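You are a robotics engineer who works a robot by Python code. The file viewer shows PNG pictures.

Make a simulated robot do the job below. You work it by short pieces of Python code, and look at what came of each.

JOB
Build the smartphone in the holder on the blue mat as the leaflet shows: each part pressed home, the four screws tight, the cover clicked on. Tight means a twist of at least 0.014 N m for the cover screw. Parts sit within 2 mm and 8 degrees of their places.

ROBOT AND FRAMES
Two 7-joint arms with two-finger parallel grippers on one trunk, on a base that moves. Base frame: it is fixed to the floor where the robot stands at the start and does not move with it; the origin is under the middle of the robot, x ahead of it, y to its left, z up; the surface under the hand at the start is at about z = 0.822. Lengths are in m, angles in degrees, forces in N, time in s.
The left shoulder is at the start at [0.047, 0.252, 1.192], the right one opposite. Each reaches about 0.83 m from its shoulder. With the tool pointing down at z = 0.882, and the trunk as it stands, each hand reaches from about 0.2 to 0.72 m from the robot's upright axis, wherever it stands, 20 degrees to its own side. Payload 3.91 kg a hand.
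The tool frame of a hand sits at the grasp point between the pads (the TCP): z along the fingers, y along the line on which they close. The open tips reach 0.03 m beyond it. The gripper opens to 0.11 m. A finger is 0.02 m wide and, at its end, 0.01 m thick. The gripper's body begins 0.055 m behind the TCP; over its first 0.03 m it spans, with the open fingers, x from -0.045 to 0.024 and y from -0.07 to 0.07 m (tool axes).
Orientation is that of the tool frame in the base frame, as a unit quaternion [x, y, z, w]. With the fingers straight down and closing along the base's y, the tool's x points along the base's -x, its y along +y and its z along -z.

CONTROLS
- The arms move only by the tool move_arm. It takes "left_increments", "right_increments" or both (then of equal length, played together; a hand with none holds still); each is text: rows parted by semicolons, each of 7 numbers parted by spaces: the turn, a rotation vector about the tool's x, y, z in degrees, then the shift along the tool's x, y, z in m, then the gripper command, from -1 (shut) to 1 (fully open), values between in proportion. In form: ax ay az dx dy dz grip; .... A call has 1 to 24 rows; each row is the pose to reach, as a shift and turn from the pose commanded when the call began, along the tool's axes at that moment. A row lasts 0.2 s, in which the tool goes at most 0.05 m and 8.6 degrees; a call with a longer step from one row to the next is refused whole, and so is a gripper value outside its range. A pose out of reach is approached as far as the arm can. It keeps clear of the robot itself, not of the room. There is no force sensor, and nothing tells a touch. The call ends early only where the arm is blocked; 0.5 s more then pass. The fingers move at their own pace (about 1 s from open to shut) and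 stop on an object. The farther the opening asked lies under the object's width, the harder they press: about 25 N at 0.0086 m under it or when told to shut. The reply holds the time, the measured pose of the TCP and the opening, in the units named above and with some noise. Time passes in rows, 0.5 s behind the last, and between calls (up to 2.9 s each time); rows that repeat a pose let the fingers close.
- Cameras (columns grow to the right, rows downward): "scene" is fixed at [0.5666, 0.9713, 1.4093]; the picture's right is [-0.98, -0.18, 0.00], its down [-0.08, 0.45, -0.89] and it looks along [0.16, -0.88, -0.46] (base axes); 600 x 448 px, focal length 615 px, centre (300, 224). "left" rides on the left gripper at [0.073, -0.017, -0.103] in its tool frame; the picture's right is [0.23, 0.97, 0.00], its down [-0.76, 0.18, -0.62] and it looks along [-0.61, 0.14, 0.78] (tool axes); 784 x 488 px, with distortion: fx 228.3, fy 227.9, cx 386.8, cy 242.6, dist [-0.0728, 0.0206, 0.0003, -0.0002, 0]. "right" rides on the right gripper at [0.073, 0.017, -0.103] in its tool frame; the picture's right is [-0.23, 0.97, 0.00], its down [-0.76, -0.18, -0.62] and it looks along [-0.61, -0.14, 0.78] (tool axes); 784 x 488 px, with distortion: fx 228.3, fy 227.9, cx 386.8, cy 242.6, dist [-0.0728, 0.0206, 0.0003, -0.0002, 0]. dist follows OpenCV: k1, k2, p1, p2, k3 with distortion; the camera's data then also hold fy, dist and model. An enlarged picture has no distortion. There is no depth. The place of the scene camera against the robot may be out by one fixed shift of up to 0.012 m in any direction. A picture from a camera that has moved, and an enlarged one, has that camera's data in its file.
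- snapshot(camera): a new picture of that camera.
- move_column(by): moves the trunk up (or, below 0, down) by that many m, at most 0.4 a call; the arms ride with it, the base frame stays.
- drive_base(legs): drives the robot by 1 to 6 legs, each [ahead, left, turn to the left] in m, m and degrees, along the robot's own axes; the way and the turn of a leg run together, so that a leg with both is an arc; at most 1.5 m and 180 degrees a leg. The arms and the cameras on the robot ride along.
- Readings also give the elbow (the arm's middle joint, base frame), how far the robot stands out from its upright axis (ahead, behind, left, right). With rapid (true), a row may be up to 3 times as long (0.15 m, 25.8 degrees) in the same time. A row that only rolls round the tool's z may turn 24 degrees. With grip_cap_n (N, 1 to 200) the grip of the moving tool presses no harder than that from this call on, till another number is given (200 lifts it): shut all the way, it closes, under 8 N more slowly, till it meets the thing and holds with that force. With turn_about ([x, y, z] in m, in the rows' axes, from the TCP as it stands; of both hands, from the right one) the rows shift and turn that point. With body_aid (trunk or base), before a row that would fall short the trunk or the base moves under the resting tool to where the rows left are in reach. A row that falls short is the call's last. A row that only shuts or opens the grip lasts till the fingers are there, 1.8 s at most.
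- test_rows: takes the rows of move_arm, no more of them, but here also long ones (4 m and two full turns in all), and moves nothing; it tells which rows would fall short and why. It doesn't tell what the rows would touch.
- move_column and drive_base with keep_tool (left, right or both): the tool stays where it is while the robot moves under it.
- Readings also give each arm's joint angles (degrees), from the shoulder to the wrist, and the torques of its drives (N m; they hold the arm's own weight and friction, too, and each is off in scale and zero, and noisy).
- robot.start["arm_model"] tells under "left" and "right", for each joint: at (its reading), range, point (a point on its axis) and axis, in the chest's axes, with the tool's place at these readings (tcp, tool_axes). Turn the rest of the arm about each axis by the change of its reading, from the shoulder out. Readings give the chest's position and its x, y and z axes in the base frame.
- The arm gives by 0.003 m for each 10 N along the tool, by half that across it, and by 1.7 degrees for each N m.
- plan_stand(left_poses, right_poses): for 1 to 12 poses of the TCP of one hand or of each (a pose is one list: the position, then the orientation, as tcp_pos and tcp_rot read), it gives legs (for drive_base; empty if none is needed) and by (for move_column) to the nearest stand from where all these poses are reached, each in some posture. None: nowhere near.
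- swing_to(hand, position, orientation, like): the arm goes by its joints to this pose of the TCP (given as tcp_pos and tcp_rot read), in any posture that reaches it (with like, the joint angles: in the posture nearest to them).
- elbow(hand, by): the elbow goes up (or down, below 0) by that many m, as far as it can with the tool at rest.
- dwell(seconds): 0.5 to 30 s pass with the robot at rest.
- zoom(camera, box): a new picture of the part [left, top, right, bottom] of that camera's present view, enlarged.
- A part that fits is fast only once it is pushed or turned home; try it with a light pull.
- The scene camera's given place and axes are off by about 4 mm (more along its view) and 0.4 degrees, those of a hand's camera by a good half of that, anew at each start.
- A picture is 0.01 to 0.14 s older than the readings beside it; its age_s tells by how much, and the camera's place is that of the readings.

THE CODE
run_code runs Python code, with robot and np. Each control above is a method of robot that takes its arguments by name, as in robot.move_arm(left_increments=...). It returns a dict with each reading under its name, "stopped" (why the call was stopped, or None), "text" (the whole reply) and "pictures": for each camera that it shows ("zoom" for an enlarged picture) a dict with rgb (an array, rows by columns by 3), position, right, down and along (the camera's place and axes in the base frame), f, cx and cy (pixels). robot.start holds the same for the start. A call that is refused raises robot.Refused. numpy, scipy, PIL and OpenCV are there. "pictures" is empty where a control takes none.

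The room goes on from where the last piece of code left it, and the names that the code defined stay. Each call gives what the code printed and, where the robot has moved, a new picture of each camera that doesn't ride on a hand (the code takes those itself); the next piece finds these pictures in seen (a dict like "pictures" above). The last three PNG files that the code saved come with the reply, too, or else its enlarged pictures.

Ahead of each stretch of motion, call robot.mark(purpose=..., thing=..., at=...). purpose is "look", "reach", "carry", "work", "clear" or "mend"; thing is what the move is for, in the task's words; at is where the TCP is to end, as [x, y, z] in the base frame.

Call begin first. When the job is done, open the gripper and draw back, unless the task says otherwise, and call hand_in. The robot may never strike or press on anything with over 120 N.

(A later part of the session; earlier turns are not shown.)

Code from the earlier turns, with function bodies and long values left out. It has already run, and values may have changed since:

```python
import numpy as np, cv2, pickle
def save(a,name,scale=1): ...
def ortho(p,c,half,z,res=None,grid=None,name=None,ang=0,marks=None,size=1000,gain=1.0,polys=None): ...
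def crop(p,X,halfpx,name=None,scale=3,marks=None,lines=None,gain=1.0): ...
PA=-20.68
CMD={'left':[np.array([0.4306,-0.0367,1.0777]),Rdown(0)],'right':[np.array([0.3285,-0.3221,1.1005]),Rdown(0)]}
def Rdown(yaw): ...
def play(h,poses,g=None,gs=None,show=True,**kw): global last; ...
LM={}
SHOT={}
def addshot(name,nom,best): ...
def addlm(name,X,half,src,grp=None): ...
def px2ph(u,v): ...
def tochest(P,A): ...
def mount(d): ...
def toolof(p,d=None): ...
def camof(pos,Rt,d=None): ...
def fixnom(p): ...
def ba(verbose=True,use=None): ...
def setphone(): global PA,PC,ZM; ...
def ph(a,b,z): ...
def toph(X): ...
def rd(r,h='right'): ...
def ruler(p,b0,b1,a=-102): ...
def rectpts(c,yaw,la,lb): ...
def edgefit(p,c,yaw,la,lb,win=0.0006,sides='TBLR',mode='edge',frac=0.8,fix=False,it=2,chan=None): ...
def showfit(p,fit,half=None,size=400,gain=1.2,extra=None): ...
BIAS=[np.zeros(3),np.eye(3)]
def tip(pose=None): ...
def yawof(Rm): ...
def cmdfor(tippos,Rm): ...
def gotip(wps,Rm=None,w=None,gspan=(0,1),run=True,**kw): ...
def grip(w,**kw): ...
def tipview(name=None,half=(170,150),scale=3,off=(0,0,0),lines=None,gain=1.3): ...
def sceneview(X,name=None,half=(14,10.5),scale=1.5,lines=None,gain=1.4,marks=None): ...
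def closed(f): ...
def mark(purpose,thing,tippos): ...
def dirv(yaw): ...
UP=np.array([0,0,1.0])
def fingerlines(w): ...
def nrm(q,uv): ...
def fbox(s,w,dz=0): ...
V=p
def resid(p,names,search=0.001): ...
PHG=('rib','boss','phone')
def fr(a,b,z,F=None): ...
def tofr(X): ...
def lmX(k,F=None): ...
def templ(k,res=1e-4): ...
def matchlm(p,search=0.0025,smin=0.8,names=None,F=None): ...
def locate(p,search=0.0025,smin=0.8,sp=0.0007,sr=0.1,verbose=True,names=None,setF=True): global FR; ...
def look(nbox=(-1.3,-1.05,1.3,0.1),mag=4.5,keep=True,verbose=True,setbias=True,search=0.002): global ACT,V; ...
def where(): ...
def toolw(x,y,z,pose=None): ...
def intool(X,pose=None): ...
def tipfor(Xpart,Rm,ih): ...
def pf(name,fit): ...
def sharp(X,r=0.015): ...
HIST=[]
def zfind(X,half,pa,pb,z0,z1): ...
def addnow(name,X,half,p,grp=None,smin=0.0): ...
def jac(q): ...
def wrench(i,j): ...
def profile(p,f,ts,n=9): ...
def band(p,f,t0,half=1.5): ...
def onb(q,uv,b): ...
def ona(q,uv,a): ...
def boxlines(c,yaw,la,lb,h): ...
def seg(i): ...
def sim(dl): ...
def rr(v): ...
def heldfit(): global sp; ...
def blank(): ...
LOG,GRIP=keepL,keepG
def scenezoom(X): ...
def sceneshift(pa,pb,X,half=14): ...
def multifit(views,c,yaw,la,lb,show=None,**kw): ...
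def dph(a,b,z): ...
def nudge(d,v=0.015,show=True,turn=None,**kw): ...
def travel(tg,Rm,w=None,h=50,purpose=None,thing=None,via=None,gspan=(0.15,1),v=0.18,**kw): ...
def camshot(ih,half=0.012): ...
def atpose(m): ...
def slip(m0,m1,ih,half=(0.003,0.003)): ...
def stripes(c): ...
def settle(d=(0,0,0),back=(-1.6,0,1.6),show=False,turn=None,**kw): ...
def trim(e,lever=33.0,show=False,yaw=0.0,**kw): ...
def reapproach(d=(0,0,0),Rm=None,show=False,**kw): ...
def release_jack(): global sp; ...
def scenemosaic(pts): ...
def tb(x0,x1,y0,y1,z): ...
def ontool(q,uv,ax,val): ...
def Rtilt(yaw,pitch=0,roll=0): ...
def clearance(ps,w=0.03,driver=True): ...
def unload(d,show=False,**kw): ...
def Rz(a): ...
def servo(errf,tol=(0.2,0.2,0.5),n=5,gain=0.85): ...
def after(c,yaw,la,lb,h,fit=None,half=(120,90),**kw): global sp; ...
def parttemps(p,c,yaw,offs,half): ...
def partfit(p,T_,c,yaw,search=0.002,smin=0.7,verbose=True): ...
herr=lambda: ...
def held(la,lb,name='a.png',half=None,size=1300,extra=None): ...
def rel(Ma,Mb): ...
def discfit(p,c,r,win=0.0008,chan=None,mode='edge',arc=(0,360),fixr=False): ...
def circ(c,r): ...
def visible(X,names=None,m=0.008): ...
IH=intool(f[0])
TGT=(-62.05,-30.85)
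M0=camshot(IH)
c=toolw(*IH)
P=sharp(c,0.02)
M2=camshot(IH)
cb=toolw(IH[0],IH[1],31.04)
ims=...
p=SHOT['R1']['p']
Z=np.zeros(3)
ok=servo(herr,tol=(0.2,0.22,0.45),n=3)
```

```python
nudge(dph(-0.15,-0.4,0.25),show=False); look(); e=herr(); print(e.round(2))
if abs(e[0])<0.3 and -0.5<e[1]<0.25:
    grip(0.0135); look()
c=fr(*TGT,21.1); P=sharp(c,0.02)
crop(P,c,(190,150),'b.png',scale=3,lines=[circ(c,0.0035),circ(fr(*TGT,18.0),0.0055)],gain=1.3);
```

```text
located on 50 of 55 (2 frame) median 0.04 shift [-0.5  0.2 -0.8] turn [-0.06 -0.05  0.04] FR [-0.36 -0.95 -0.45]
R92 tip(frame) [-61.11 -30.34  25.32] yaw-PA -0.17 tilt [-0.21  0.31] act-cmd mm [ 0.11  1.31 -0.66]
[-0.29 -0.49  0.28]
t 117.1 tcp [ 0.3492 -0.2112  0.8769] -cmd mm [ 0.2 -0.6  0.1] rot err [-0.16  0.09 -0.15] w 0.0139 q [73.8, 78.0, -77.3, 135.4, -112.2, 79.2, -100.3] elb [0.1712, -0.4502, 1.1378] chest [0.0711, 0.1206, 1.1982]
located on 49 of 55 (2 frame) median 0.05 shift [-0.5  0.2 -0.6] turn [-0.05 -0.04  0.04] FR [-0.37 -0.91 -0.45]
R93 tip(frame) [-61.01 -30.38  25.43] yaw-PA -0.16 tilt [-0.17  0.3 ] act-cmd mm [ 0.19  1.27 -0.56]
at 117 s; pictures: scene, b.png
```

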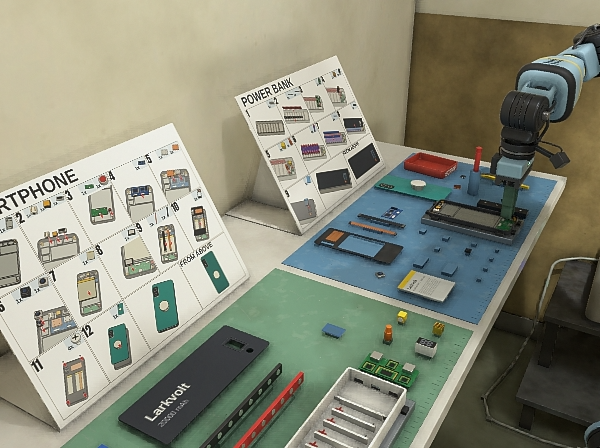

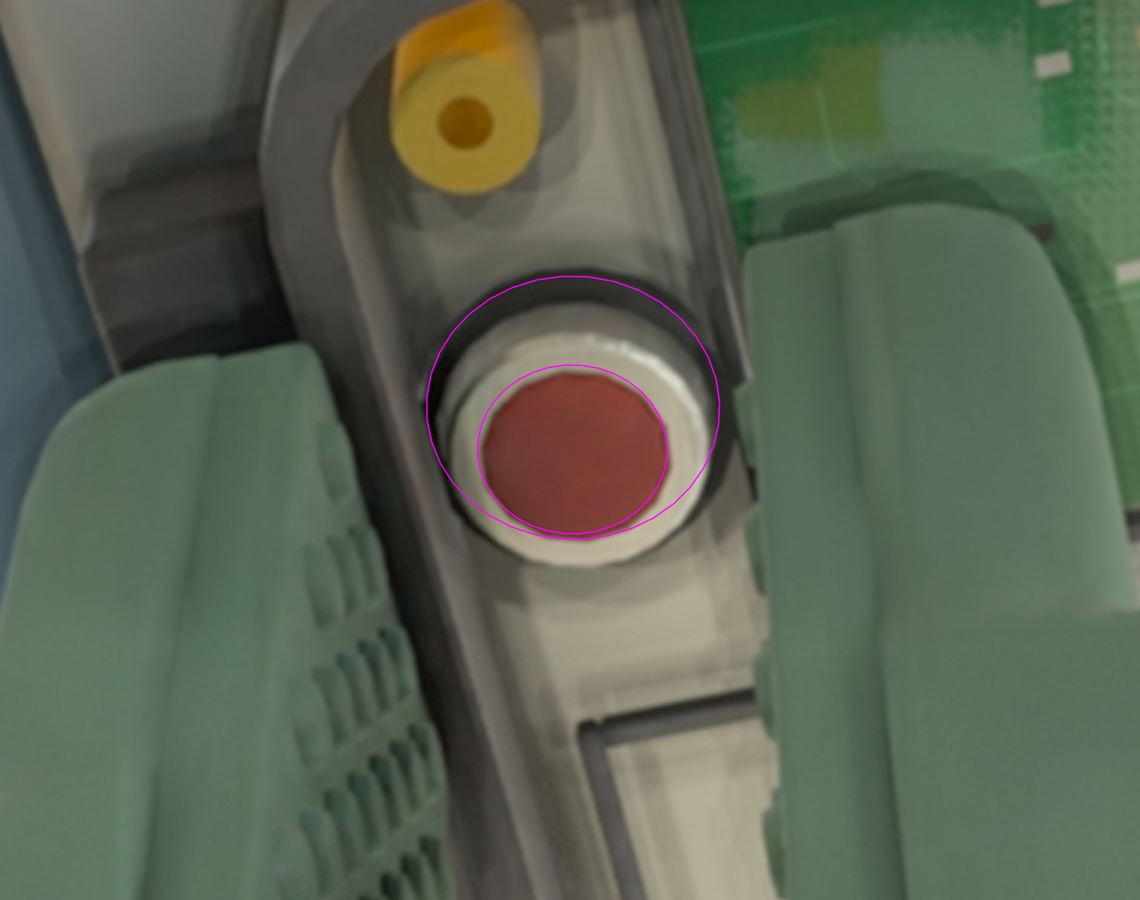

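```python
def shutpress(X,over=5.0,lift=1.5,thing='',Rm=None,zc=None,v=0.012,cap=12):
    "shuts the fingers on the way, and presses at X (world, the part's top) by 'over' mm"
    mark('work',thing,X)
    t0=CMD['right'][0]+BIAS[0]+CMD['right'][1][:,2]*0.03
    zc=max(t0[2]+lift/1000,X[2]+0.003) if zc is None else ZM+zc/1000
    Rm=BIAS[1]@CMD['right'][1] if Rm is None else Rm
    ps,gs=gotip([np.r_[t0[:2],zc],np.r_[X[:2],zc]],Rm,v=0.04,acc=0.1,run=False,rad=0.003)
    z0=[p[2] for p,_ in ps]
    gs=[-1.0 if p[2]>max(z0)-0.0006 else GRIP['right'] for p,_ in ps]; gs[-1]=-1.0
    pe,Re=ps[-1]; d=zc-X[2]+over/1000; n=max(3,int(np.ceil(d/(v*0.2))))
    ps2=[(pe-UP*d*k/n,Re) for k in range(1,n+1)]
    play('right',ps+ps2,gs=gs+[-1.0]*n,grip_cap_n=cap); look(setbias=False)
BIAS[0]=np.array([0.0002,0.001,-0.0002])
i0=len(LOG)-1
shutpress(fr(-61.8,-24.2,20.6),over=5,lift=1.2,thing='motor'); print(wrench(i0,len(LOG)-1))
tipview('b.png',scale=2.5)
for n in visible(ph(164,35,1),m=0.028): print(n,end=' ')
```

```text
t 119.0 tcp [ 0.3519 -0.2036  0.872 ] -cmd mm [1.4 0.7 5.4] rot err [-0.32 -0.12 -0.15] w 0.0001 q [73.2, 76.4, -77.4, 134.8, -113.3, 79.4, -99.5] elb [0.176, -0.4468, 1.1296] chest [0.0691, 0.1211, 1.1985]
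located on 43 of 45 (2 frame) median 0.07 shift [-0.7 -1.7  0.2] turn [-0.05  0.05 -0.05] FR [-0.42 -1.01 -0.5 ]
R94 tip(frame) [-61.12 -23.95  20.63] yaw-PA -0.08 tilt [-0.28  0.12] act-cmd mm [0.75 1.02 4.83]
[  0.3021  -1.3037 -13.2531]
S0 R0 L0 R1
at 119 s; pictures: scene, b.png
```

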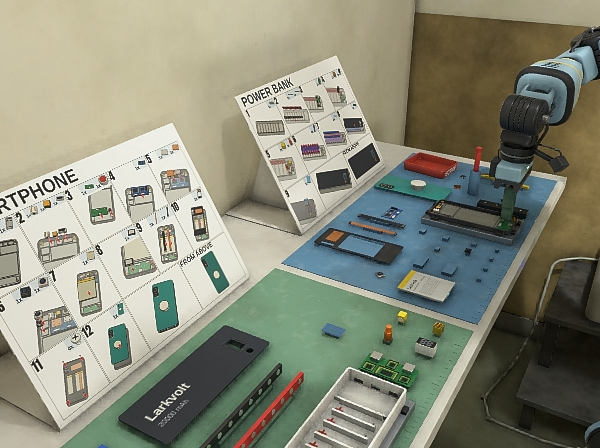

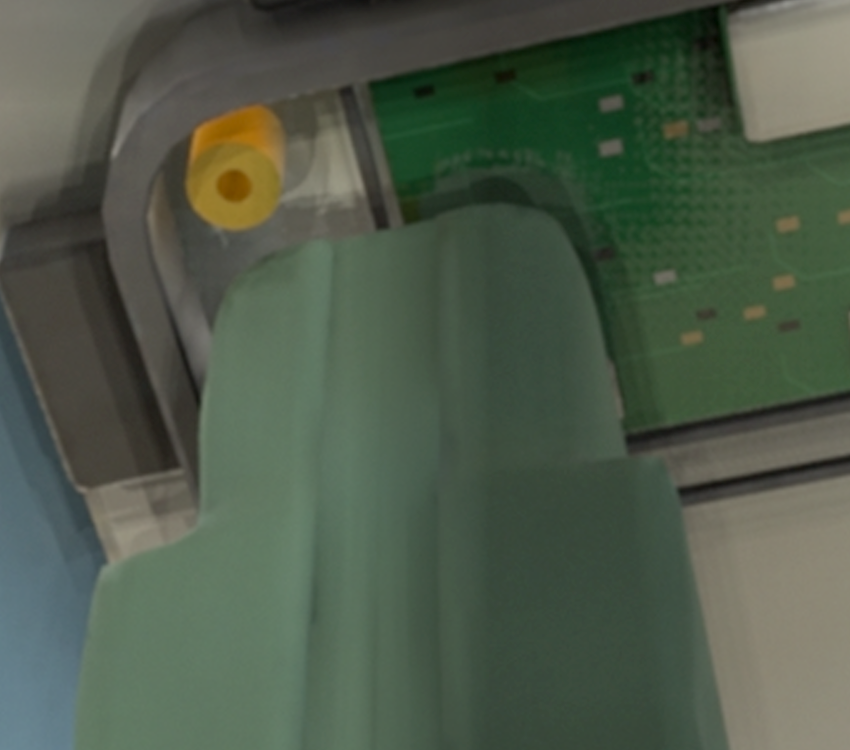

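```python
print([n for n in visible(ph(164,35,1),m=0.015)], [h['n'] for h in HIST if h['n'] in ('R55','R56','R57','R58')], [n for n in ('R55','R56','R57','R58') if n in SHOT])
B=multifit(['R0','R1','L0'],ph(164,35,1),PA-1,0.028,0.050,win=0.0015)
vs=visible(ph(164,35,1),m=0.015)
ims=[ortho(SHOT[n]['p'],B[0],0.03,B[0][2],size=750,ang=PA,polys=[rectpts(*B)],gain=1.4) for n in ['R0','R1','L0',vs[-1]]]
save(np.vstack([np.hstack(ims[:2]),np.hstack(ims[2:])]),'a.png')
```

```text
['S0', 'R0', 'L0', 'R1', 'R49', 'R50', 'R51', 'R52', 'R53', 'R54'] ['R55', 'R56', 'R57', 'R58'] ['R55', 'R56']
ph [162.9   34.95   1.27] yaw-PA [-1.9  -1.96 -2.73] size 28.61 x 51.14 miss [0.08 0.12 0.12]
at 119 s; pictures: a.png
```

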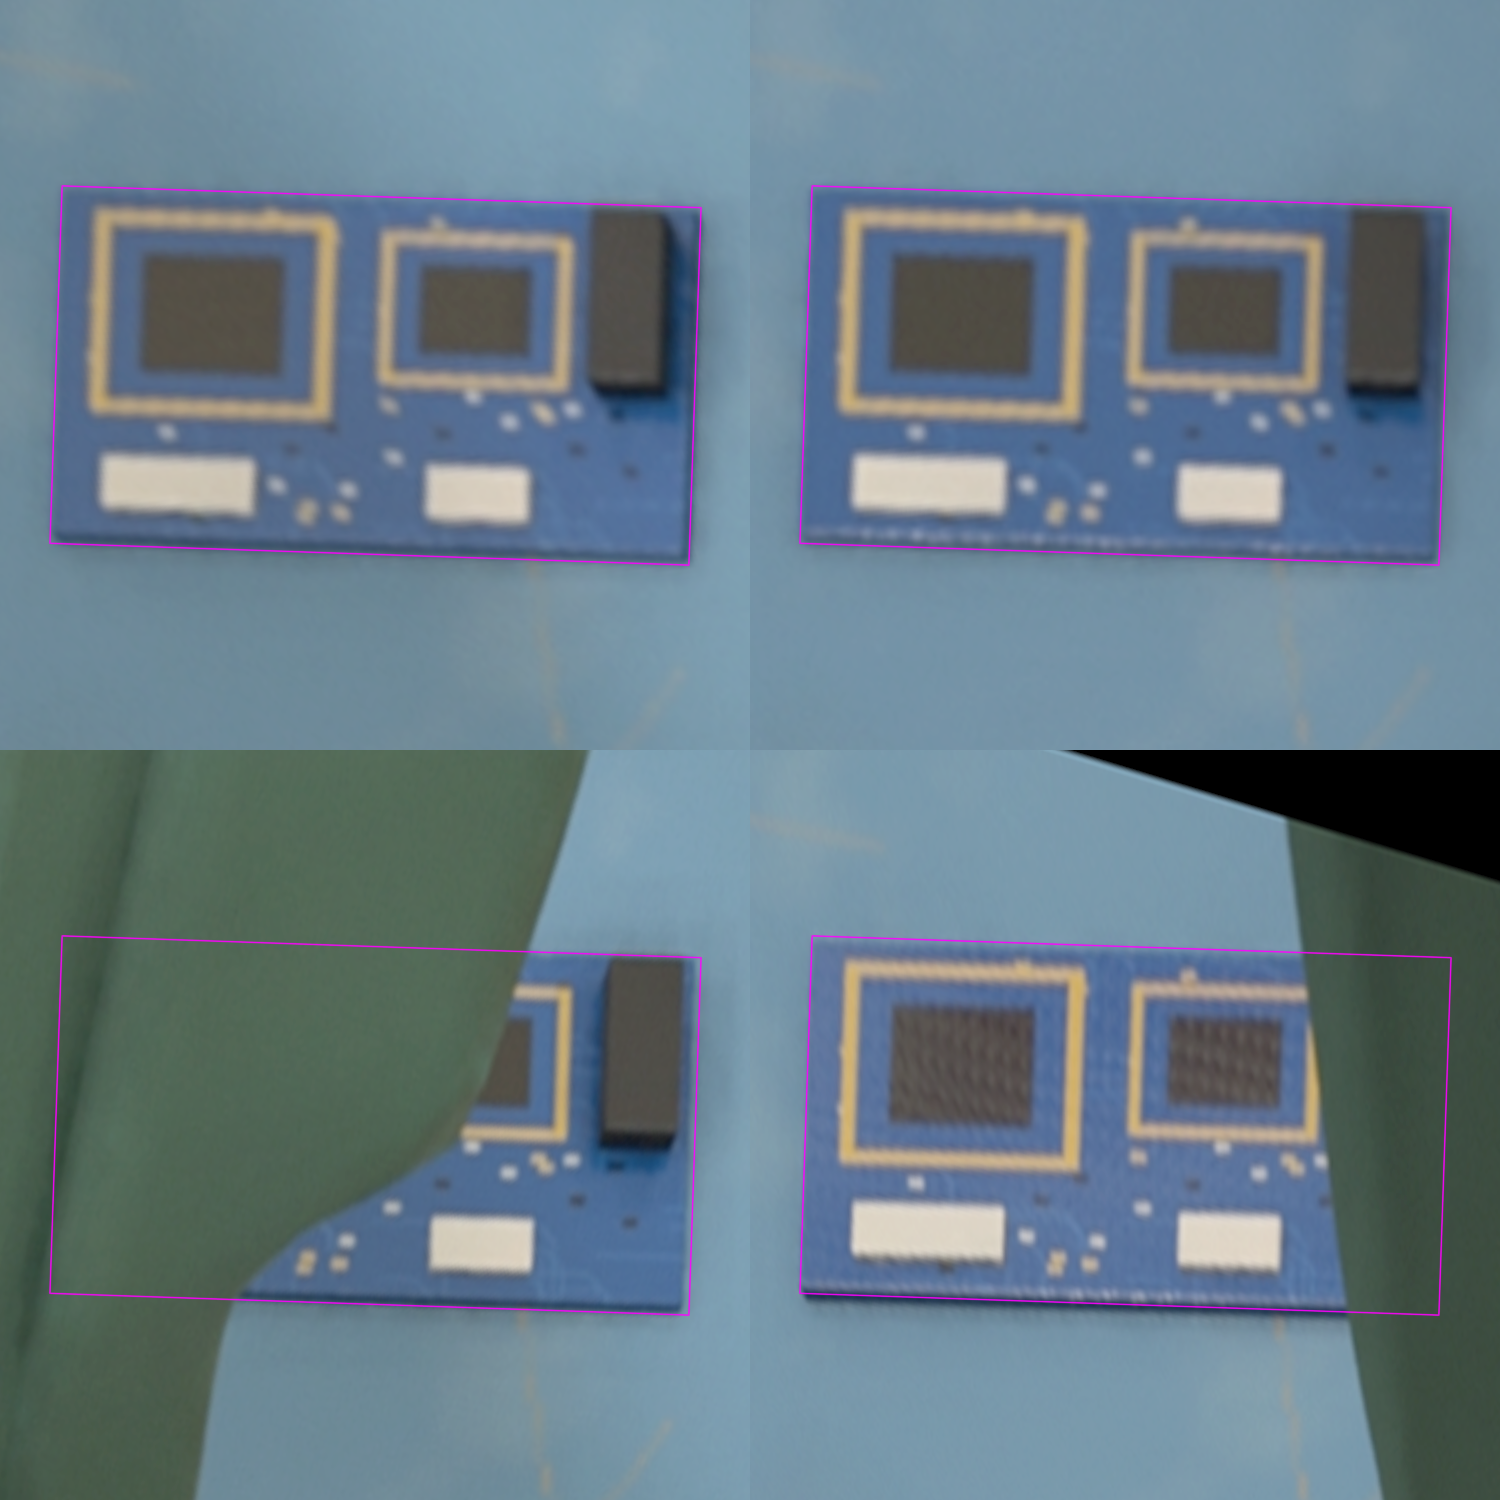

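```python
ims=[ortho(SHOT[n]['p'],B[0],0.03,ZM+0.001,size=750,ang=PA,polys=[rectpts(*B)],gain=1.4) for n in ['R55','R56']]
save(np.hstack(ims),'a.png')
C=multifit(['R0','R1','L0','R55','R56'],ph(168.3,14.3,3.2),PA-2,0.013,0.0055,win=0.001,show='b.png')
G1f=multifit(['R0','R1','R54','R55','R56'],ph(167.8,47.9,1.1),PA-2,0.0165,0.0195,win=0.0005,chan=[1,0,-1])
G2f=multifit(['R0','R1','R55','R56'],ph(168.0,27,1.1),PA-2,0.0127,0.0155,win=0.0005,chan=[1,0,-1])
W1f=multifit(['R0','R1','R54','R55','R56'],ph(154.2,50.8,1.5),PA-2,0.0044,0.0122,win=0.0007,chan=[1,0,0])
W2f=multifit(['R0','R1','R54','R55','R56'],ph(153.4,26.7,1.5),PA-2,0.0044,0.0082,win=0.0007,chan=[1,0,0])
```

```text
ph [167.48  13.95   3.76] yaw-PA [-1.78 -1.63 -1.66 -1.75 -1.75] size 13.95 x 5.76 miss [0.03 0.23 0.05 0.09 0.1 ]
ph [167.85  47.88   1.01] yaw-PA [-1.97 -1.9  -1.94 -3.58 -7.98] size 16.50 x 19.35 miss [0.21 0.18 0.22 0.1  0.56]
ph [168.27  27.08   0.96] yaw-PA [-2.01 -1.89 -2.   -2.  ] size 12.75 x 15.48 miss [0.05 0.04 0.03 0.03]
ph [153.95  50.59   1.64] yaw-PA [-2.03 -2.14 -1.94 -1.9  -1.79] size 4.23 x 12.11 miss [0.02 0.01 0.03 0.02 0.02]
ph [153.16  26.59   1.61] yaw-PA [-2.26 -1.52 -2.16 -2.53 -2.03] size 4.27 x 8.15 miss [0.03 0.01 0.04 0.11 0.03]
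at 119 s; pictures: a.png, b.png
```

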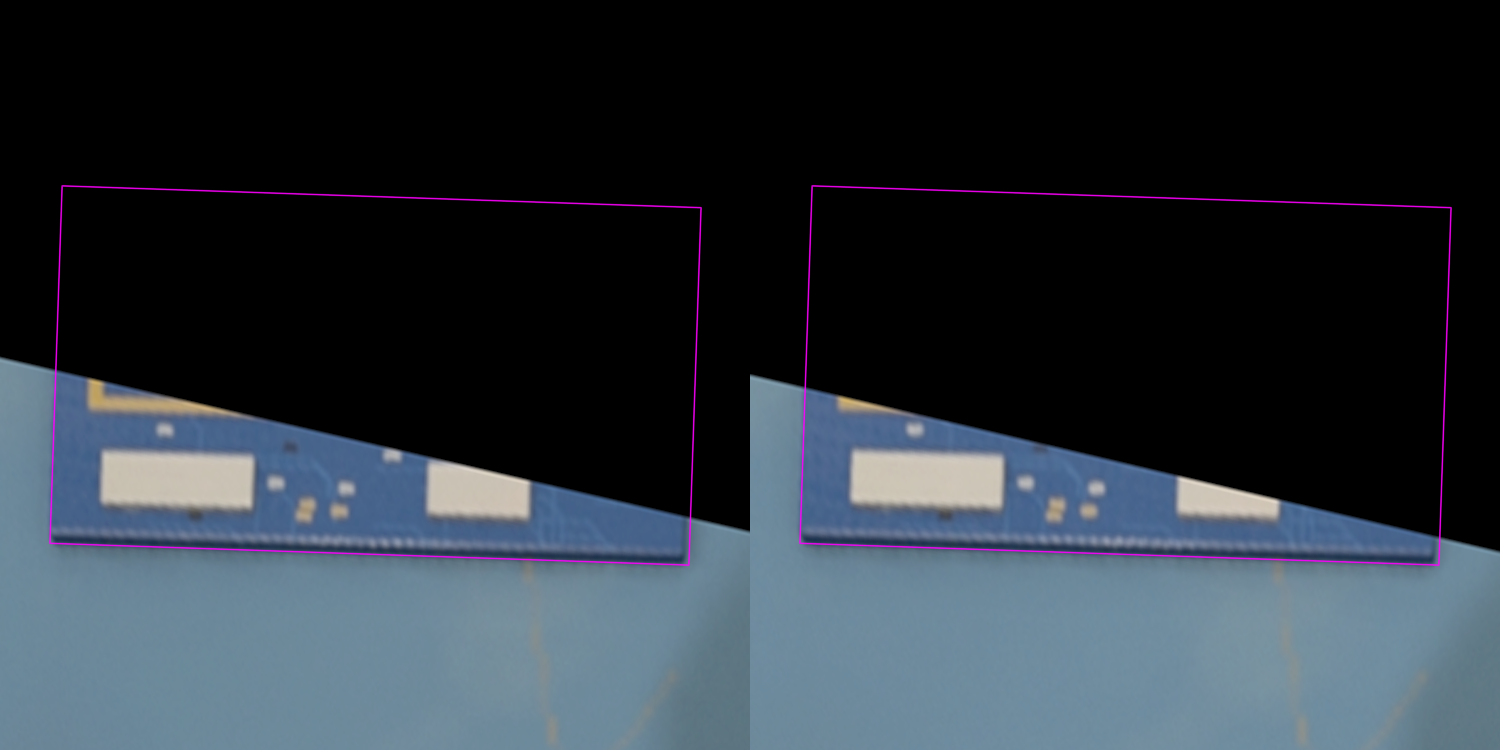

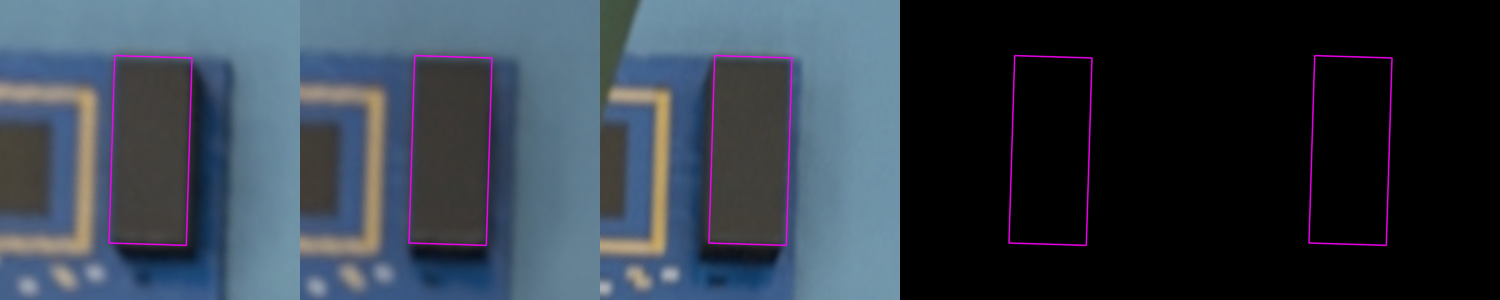

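```python
BY=PA-2.0; BC=ph(163.0,34.95,1.0)
def onpart(c,yaw,a,b,z): return np.r_[(c+dirv(yaw)*a/1000+dirv(yaw+90)*b/1000)[:2],c[2]+z/1000]
BF={'g1a':(4.4+7.7,13.1+9.2,0),'g1b':(4.4-7.7,13.1+9.2,0),'g1c':(4.4+7.7,13.1-9.2,0),'g1d':(4.4-7.7,13.1-9.2,0),'chip':(4.4,13.1,0),'w1a':(-9.6,15.3+5,0.6),'w1b':(-9.6,15.3-5,0.6),'w2':(-9.55,-8.7,0.6),'g2a':(5.5+5.8,-7.7+7.2,0),'g2b':(5.5-5.8,-7.7+7.2,0)}
for k,o in BF.items(): addnow('mb_'+k,onpart(BC,BY,*o),{'chip':0.007,'w2':0.005}.get(k,0.003),SHOT['R1']['p'])
CON=onpart(BC,BY,5.3,-20.9,3.0)
Rm=Rdown(BY-90)
BIAS[0]=np.array([0.0005,0.0006,-0.0001])
tg=tipfor(CON,Rm,[-5.5,0,28.5]); print(toph(tg))
mark('reach','main board',tg)
unload(0.005)
ps,gs=travel(tg+UP*0.006,Rm,h=45,run=False); print(len(ps),clearance(ps,0.024))
travel(tg+UP*0.006,Rm,w=0.024,h=45,gspan=(0.3,1))
look()
save(cv2.resize(V['rgb'],None,fx=0.6,fy=0.6),'b.png')
P=sharp(BC,0.034); ortho(P,BC,0.032,BC[2],size=1300,ang=PA,polys=[rectpts(BC,BY,0.028,0.05)],gain=1.3,name='a.png')
sceneview(fr(-62,-25,20),'c.png',half=(16,10),scale=1.5,lines=[circ(fr(-62.05,-30.85,21.1),0.0035)]);
```

```text
[167.7593  19.3744   2.5   ]
19 (np.float64(62.7), 6, 0)
t 123.7 tcp [ 0.5816 -0.2423  0.8579] -cmd mm [ 0.8  1.9 -1.5] rot err [ 0.2   0.21 -0.12] w 0.024 q [83.0, 50.0, -71.5, 81.2, -106.5, 84.0, -38.1] elb [0.3008, -0.3694, 1.0885] chest [0.0681, 0.1208, 1.1989]
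located on 18 of 19 (3 frame) median 0.05 shift [-0.2  0.1 -0.2] turn [ 0.01 -0.05 -0.02] FR [-0.34  0.03 -0.47]
R95 tip(frame) [168.25  21.33   7.83] yaw-PA -91.89 tilt [0.23 0.17] act-cmd mm [ 1.1   0.93 -0.77]
at 124 s; pictures: scene, b.png, a.png, c.png
```

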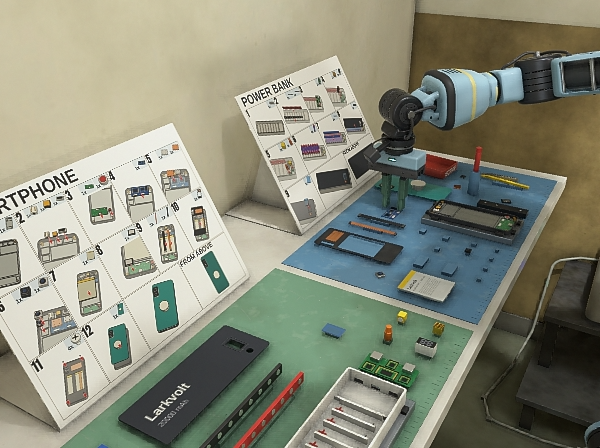

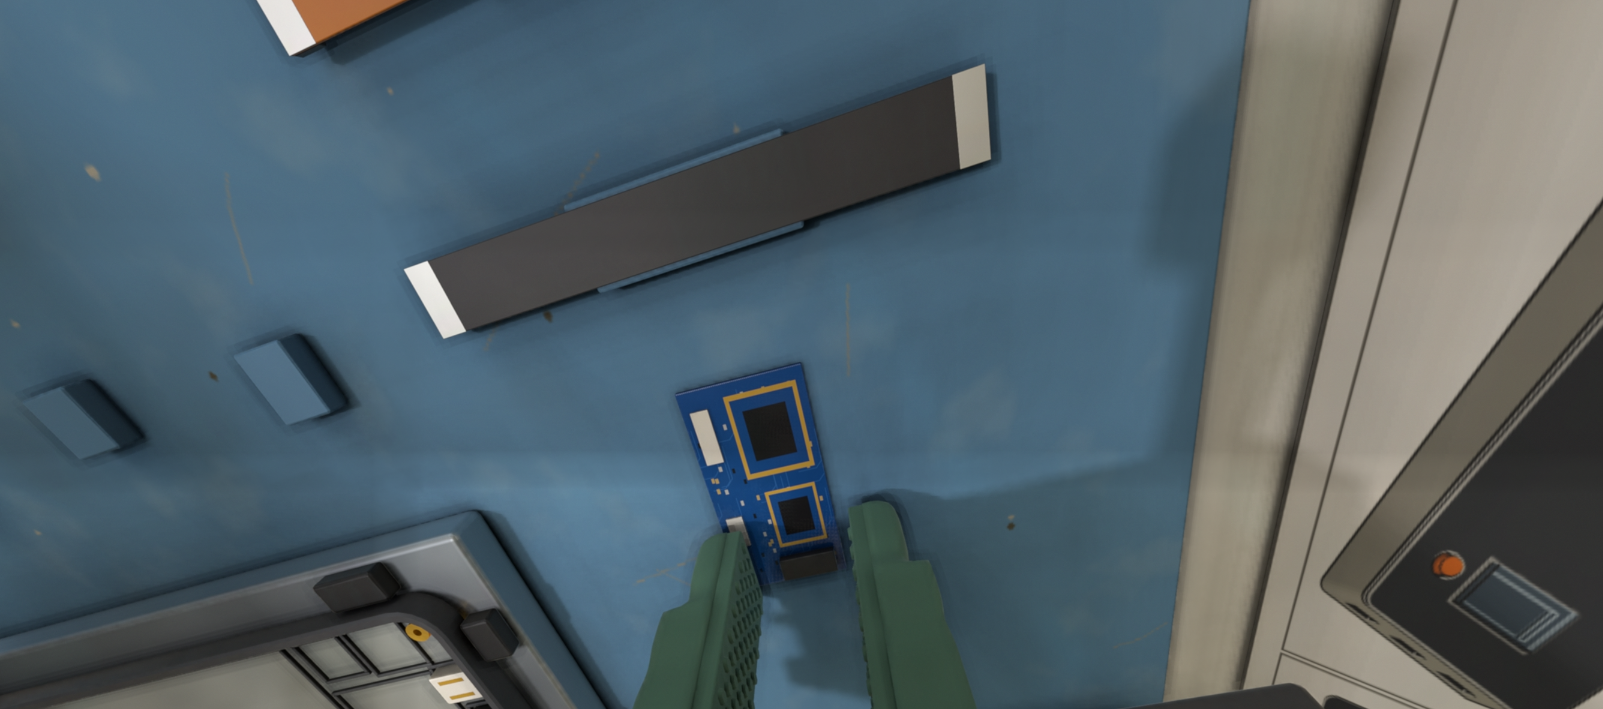

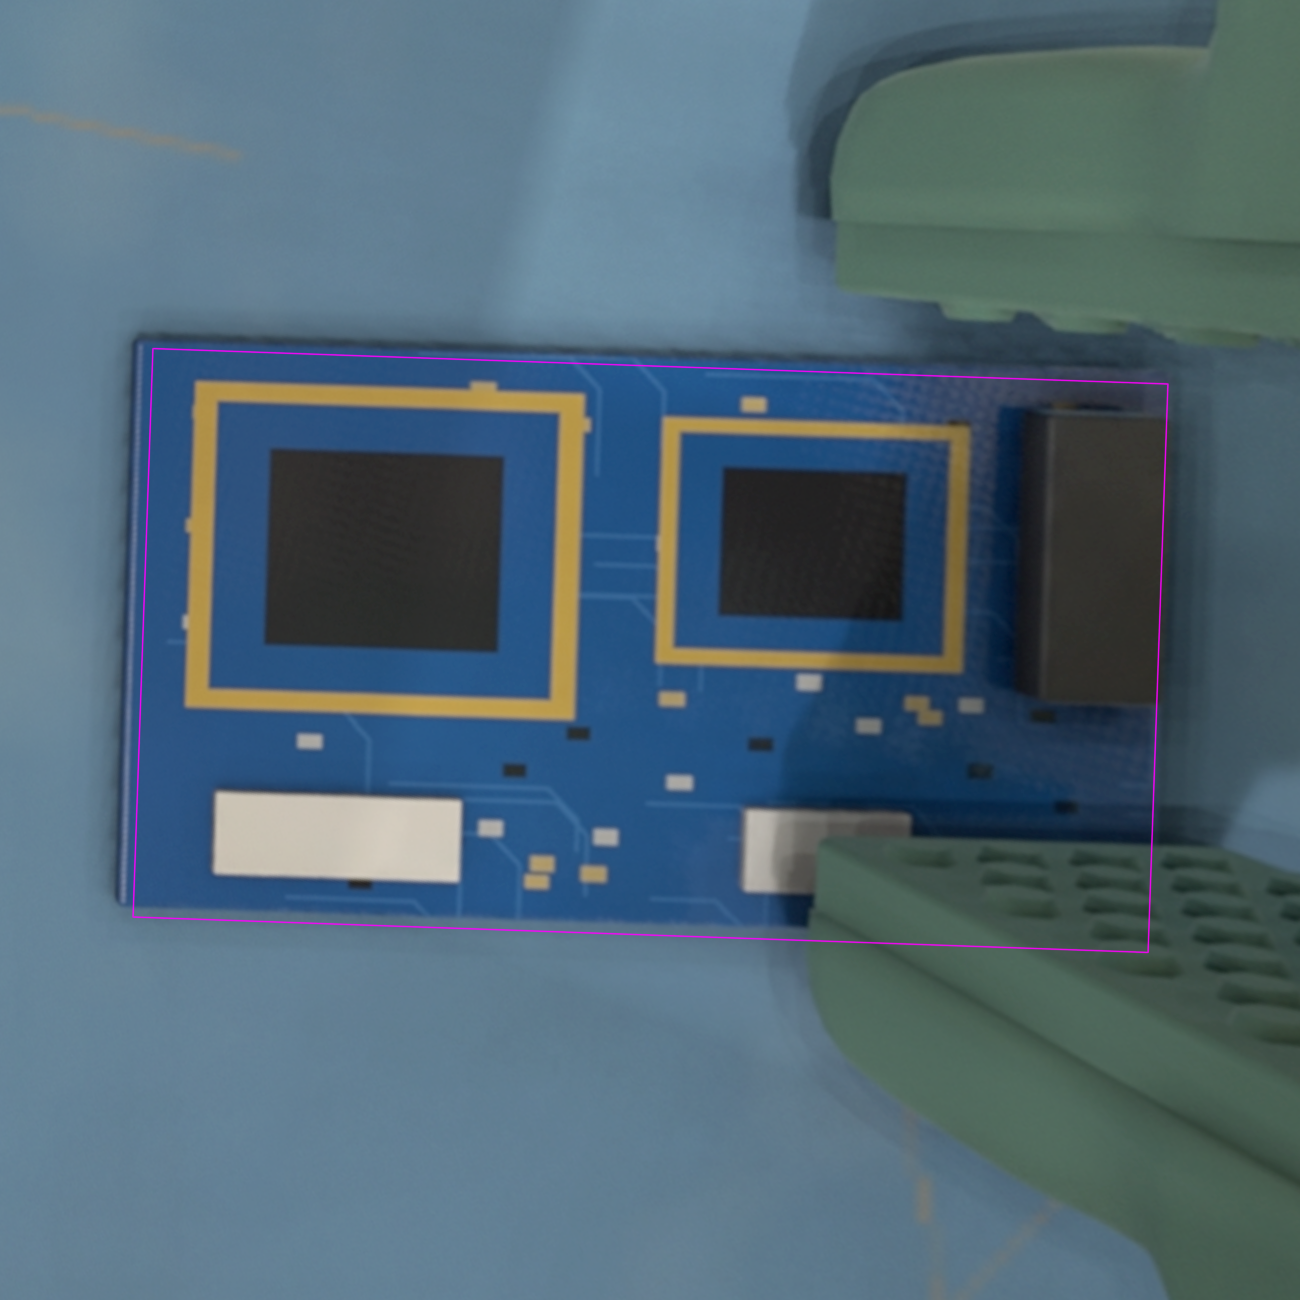

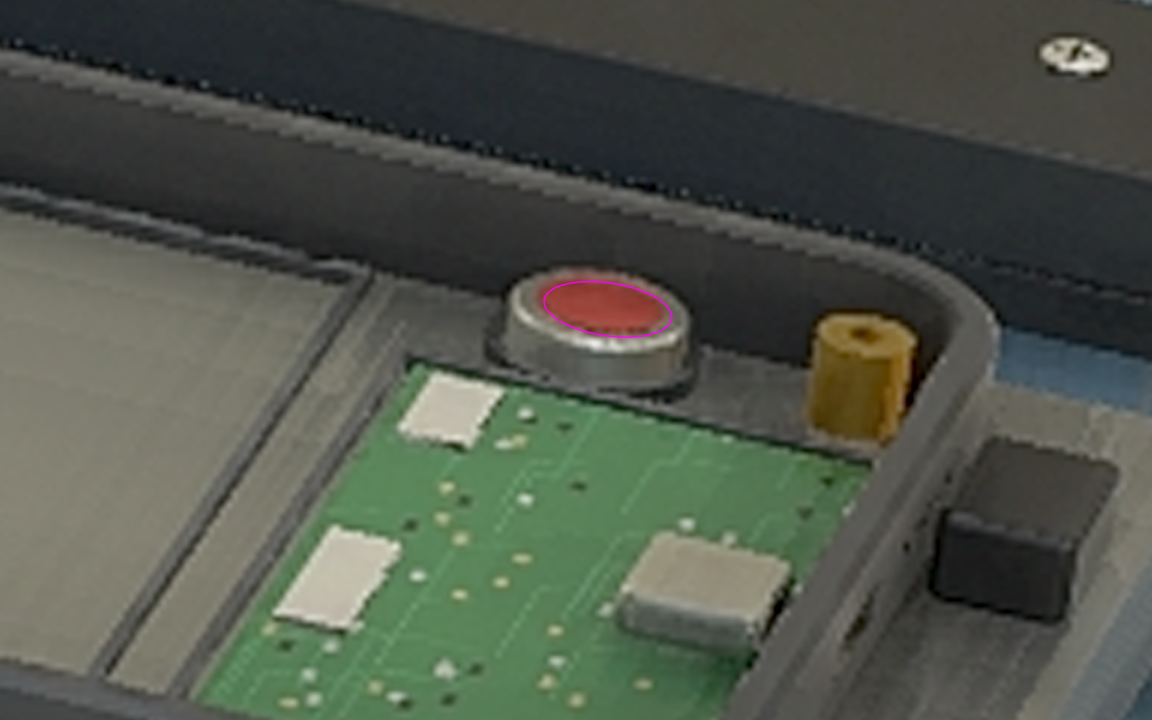

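```python
FR=np.array([-0.35,-0.47,-0.06]); FRk=FR.copy(); FR=np.zeros(3)
for n in ['R0','R1','L0','R2','R3','R4','R5']:
    try:
        f=edgefit(SHOT[n]['p'],ph(52.5,-8.5,18.3),PA,0.0296,0.0520,mode='line',win=0.0008); pf(n,f)
    except Exception as e: print(n,e)
p=SHOT['R1']['p']; ortho(p,ph(56,0,18.6),0.04,ZM+0.0186,size=1400,ang=PA,polys=[rectpts(ph(52.5,-8.5,18.6),PA,0.028,0.051)],name='a.png',gain=1.2,grid=0.01)
FR=FRk
for sd in ('TB','TBL'):
    f=edgefit(P,ph(163.35,35.2,1),BY,0.028,0.051,sides=sd,chan=[0,1,0],win=0.0006); print(sd,toph(f[0]).round(2),f[1]-PA,f[2],f[3])
g1=edgefit(P,*G1f[:1],BY,0.016,0.0192,chan=[1,0,-1],win=0.0005); print(toph(g1[0]).round(2),g1[1]-PA,g1[2:])
g2=edgefit(P,*G2f[:1],BY,0.0122,0.0152,chan=[1,0,-1],win=0.0004); print(toph(g2[0]).round(2),g2[1]-PA,g2[2:])
w1=edgefit(P,*W1f[:1],BY,0.0042,0.012,chan=[1,0,0],win=0.0004); print(toph(w1[0]).round(2),w1[1]-PA,w1[2:])
print([ (k,toph(LM[k]['X']).round(1).tolist(),LM[k]['on']) for k in LM if LM[k]['grp'] in PHG])
```

```text
R0 fr [52.05 -9.06 18.3 ] yaw-PA 0.02 size 29.46 x 51.96 res 0.006
R1 fr [52.07 -8.97 18.3 ] yaw-PA -0.05 size 29.47 x 52.36 res 0.010
L0 fr [52.07 -8.38 18.3 ] yaw-PA -0.04 size 29.51 x 52.01 res 0.007
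R2 fr [51.85 -8.09 18.3 ] yaw-PA -0.07 size 29.54 x 52.28 res 0.007
R3 fr [52.5 -8.5 18.3] yaw-PA 0.00 size 29.60 x 52.00 res 0.000
R4 fr [52.5 -8.5 18.3] yaw-PA 0.00 size 29.60 x 52.00 res 0.000
R5 fr [52.5 -8.5 18.3] yaw-PA 0.00 size 29.60 x 52.00 res 0.000
TB [163.71  35.19   1.  ] -1.8780717977615318 0.028298538383267312 0.051
TBL [163.71  35.14   1.  ] -1.8702102094159656 0.02830187135177946 0.05099628429788733
[167.92  48.03   1.01] -1.896347548040179 (np.float64(0.01608282909199496), np.float64(0.019202543789157714), np.float64(0.002171015529164877))
[168.19  26.95   0.96] -1.8313793379482028 (np.float64(0.012154363116972395), np.float64(0.015134379479443325), np.float64(0.0011520387202237263))
[153.97  50.55   1.64] -1.9337936155535829 (np.float64(0.004051243322575688), np.float64(0.01207684095259628), np.float64(0.0010353113268401007))
[('bTL', [76.1, 31.6, 22.4], True), ('bTR', [76.7, -31.7, 22.4], True), ('bBL', [-76.2, 31.6, 22.4], True), ('bBR', [-76.5, -31.5, 22.4], True), ('rib0', [68.6, 7.1, 17.4], True), ('rib1', [70.1, -7.3, 17.4], True), ('rib2', [70.8, -26.1, 17.4], True), ('rib3', [68.6, 19.1, 17.4], True), ('rib4', [53.2, 20.6, 17.4], True), ('rib5', [37.7, 19.1, 17.4], True), ('rib6', [-48.5, 27.1, 17.4], True), ('rib7', [-49.0, -22.0, 17.4], True), ('rib8', [-62.1, -29.5, 17.4], True), ('ribb0', [39.3, 21.3, 17.4], True), ('ribb1', [38.0, 33.7, 17.4], True), ('ribb2', [53.0, 34.0, 17.4], True), ('ribb3', [68.5, 33.0, 17.4], True), ('ribb4', [37.0, -33.5, 17.4], True), ('ribb5', [67.5, -33.5, 17.4], True)]
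at 124 s; pictures: a.png
```

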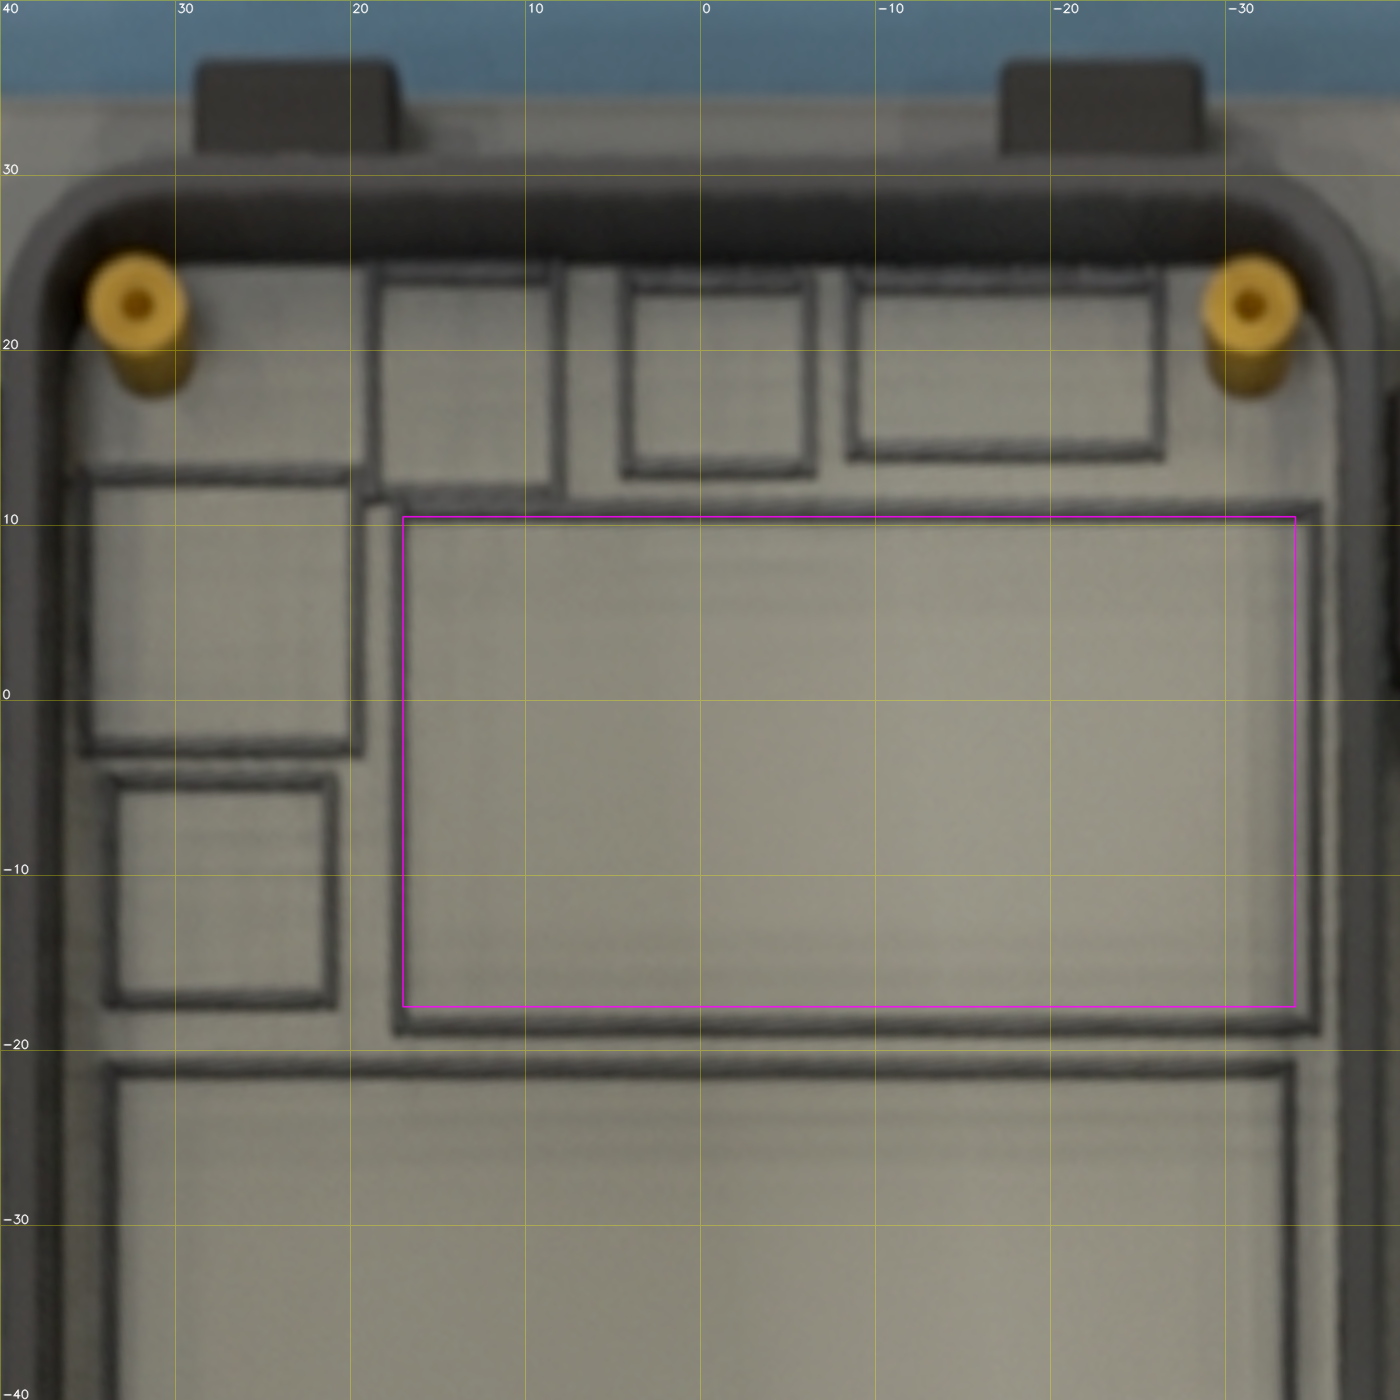

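```python
for nm,(a,b,la,lb) in dict(main=(52.4,-8.8,29.5,52.3),camS=(61.5,27.5,15.5,15.5),camB=(45.5,27.5,12.5,12.5),bat=(-5.9,0,82.5,67),green=(-66.55,2,27.5,53.5)).items():
    print(nm,end=' '); multifit(['R0','R1','L0','R2'],ph(a,b,17.8),PA,la/1e3,lb/1e3,mode='line',win=0.0008,sides='TBLR')
print([(n,toph(SHOT[n]['p']['position']).round()) for n in ['R0','R1','L0','R2']])
ims=[]
for x,y in ((25.5,14),(25.5,-14),(-25.5,14),(-25.5,-14)):
    X=onpart(ph(163.7,35.15,1),PA-1.88,y,x,0); ims.append(ortho(P,X,0.003,X[2],size=380,ang=PA,polys=[rectpts(ph(163.7,35.15,1),PA-1.88,0.028,0.051)],gain=1.5))
ims2=[]
for x,y in ((25.5,14),(25.5,-14),(-25.5,14),(-25.5,-14)):
    X=onpart(ph(163.7,35.15,1),PA-1.88,y,x,0); ims2.append(ortho(SHOT['R1']['p'],X,0.003,X[2],size=380,ang=PA,polys=[rectpts(ph(163.7,35.15,1),PA-1.88,0.028,0.051)],gain=1.5))
save(np.vstack([np.hstack(ims),np.hstack(ims2)]),'a.png')
```

```text
main ph [52.49 -8.86 17.38] yaw-PA [ 0.01 -0.05 -0.02 -0.07] size 29.56 x 52.43 miss [0.04 0.07 0.04 0.01]
camS ph [61.41 27.59 17.55] yaw-PA [-0.49 -0.18 -0.16 -0.14] size 15.63 x 15.69 miss [0.06 0.01 0.15 0.11]
camB ph [45.68 27.57 17.34] yaw-PA [-6.73  0.06 -0.03  0.19] size 12.58 x 12.65 miss [0.34 0.14 0.09 0.14]
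bat ph [-5.93  0.13 17.3 ] yaw-PA [-0.08  0.02 -0.07 -0.09] size 82.49 x 67.72 miss [0.03 0.02 0.07 0.06]
green ph [-66.52   2.12  17.31] yaw-PA [-0.09 -0.01 -0.02 -0.  ] size 27.80 x 53.65 miss [0.05 0.03 0.04 0.02]
[('R0', array([-115., -153.,  379.])), ('R1', array([-119.,  -27.,  379.])), ('L0', array([-111.,  116.,  361.])), ('R2', array([-103.,  177.,  239.]))]
at 124 s; pictures: a.png
```

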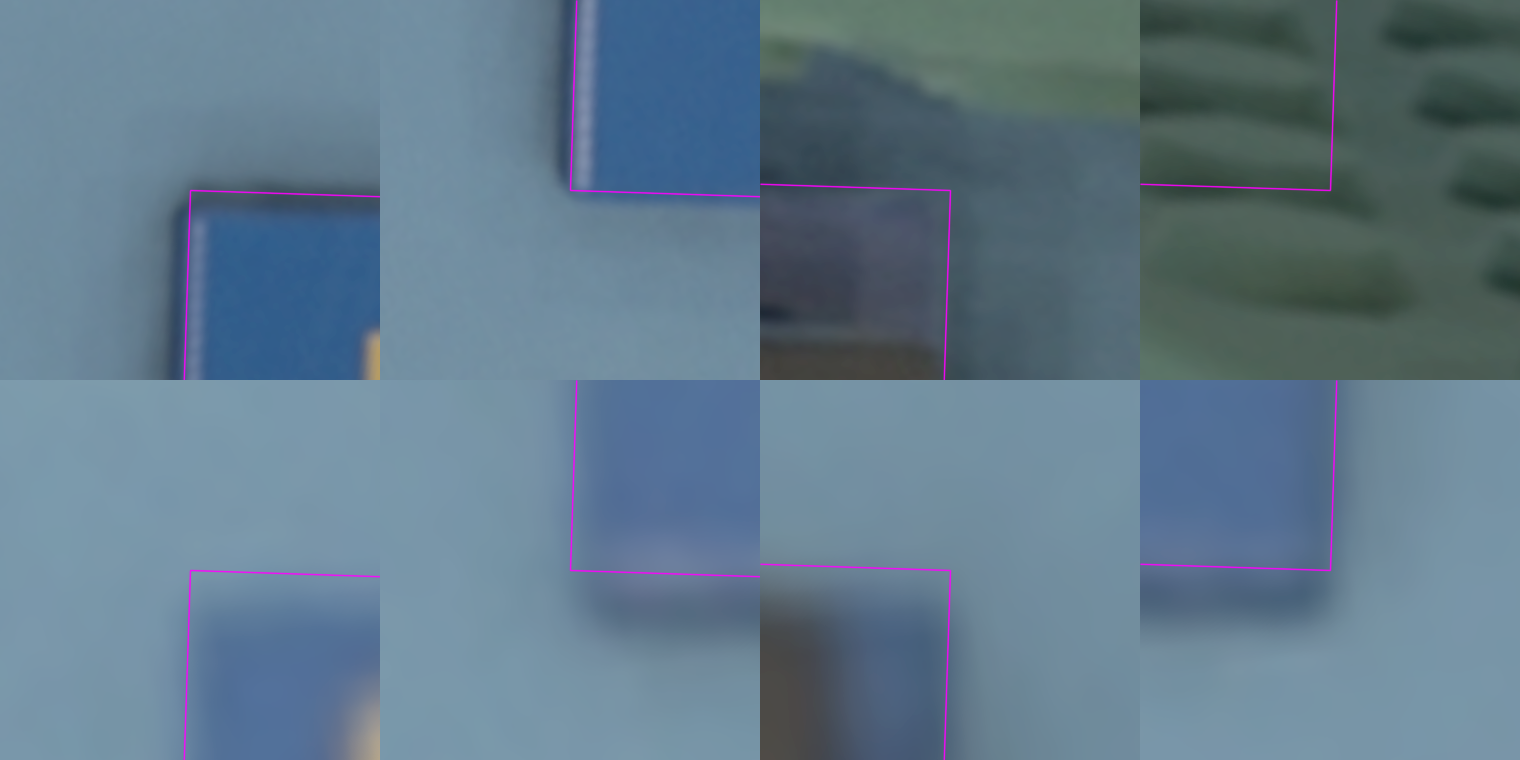

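```python
BY=PA-1.88; BC=ph(163.53,35.2,1.0); CON=onpart(BC,BY,5,-21,3.0)
MBO={'g1a':(4+7.5,13+9.1),'g1b':(4-7.5,13+9.1),'g1c':(4+7.5,13-9.1),'g1d':(4-7.5,13-9.1),'chipa':(4+4.8,13+5.7),'chipb':(4-4.8,13-5.7),'g2a':(5+5.6,-8+7.1),'g2b':(5-5.6,-8+7.1),'dots':(-10,5)}
help(parttemps) if False else None
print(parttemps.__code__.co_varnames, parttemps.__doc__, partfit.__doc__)
Rm=Rdown(BY-90)
gotip([tipfor(CON,Rm,[-5.8,0,28.3])],Rm,v=0.03,acc=0.08); look(); print(intool(CON).round(2))
PB=sharp(BC,0.034)
if 27.8<intool(CON)[2]<28.65 and abs(intool(CON)[1])<1.5:
    grip(None,grip_cap_n=9)
    for k in LM:
        if k.startswith('mb_'): LM[k]['on']=False
    look(); P=sharp(BC,0.034)
    g1=edgefit(P,onpart(BC,BY,4,13,0),BY,0.0161,0.0192,chan=[1,0,-1],win=0.0012); print(toph(g1[0]).round(2),g1[1]-PA,g1[2:])
    ortho(P,BC,0.032,BC[2],size=1100,ang=PA,polys=[rectpts(BC,BY,0.028,0.051),rectpts(*g1[:4])],gain=1.3,name='a.png')
```

```text
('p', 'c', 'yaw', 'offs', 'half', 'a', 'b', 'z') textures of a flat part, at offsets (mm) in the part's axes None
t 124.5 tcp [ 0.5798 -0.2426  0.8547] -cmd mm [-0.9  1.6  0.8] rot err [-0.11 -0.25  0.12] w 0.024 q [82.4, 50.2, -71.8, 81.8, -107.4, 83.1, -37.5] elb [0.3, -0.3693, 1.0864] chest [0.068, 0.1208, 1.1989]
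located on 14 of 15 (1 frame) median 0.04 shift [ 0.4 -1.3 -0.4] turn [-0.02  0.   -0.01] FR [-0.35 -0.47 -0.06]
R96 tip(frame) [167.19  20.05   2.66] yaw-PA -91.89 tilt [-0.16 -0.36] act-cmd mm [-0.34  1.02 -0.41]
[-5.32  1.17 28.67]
at 125 s; pictures: scene, 1871_zoom.png, 1872_zoom.png, 1873_zoom.png
```

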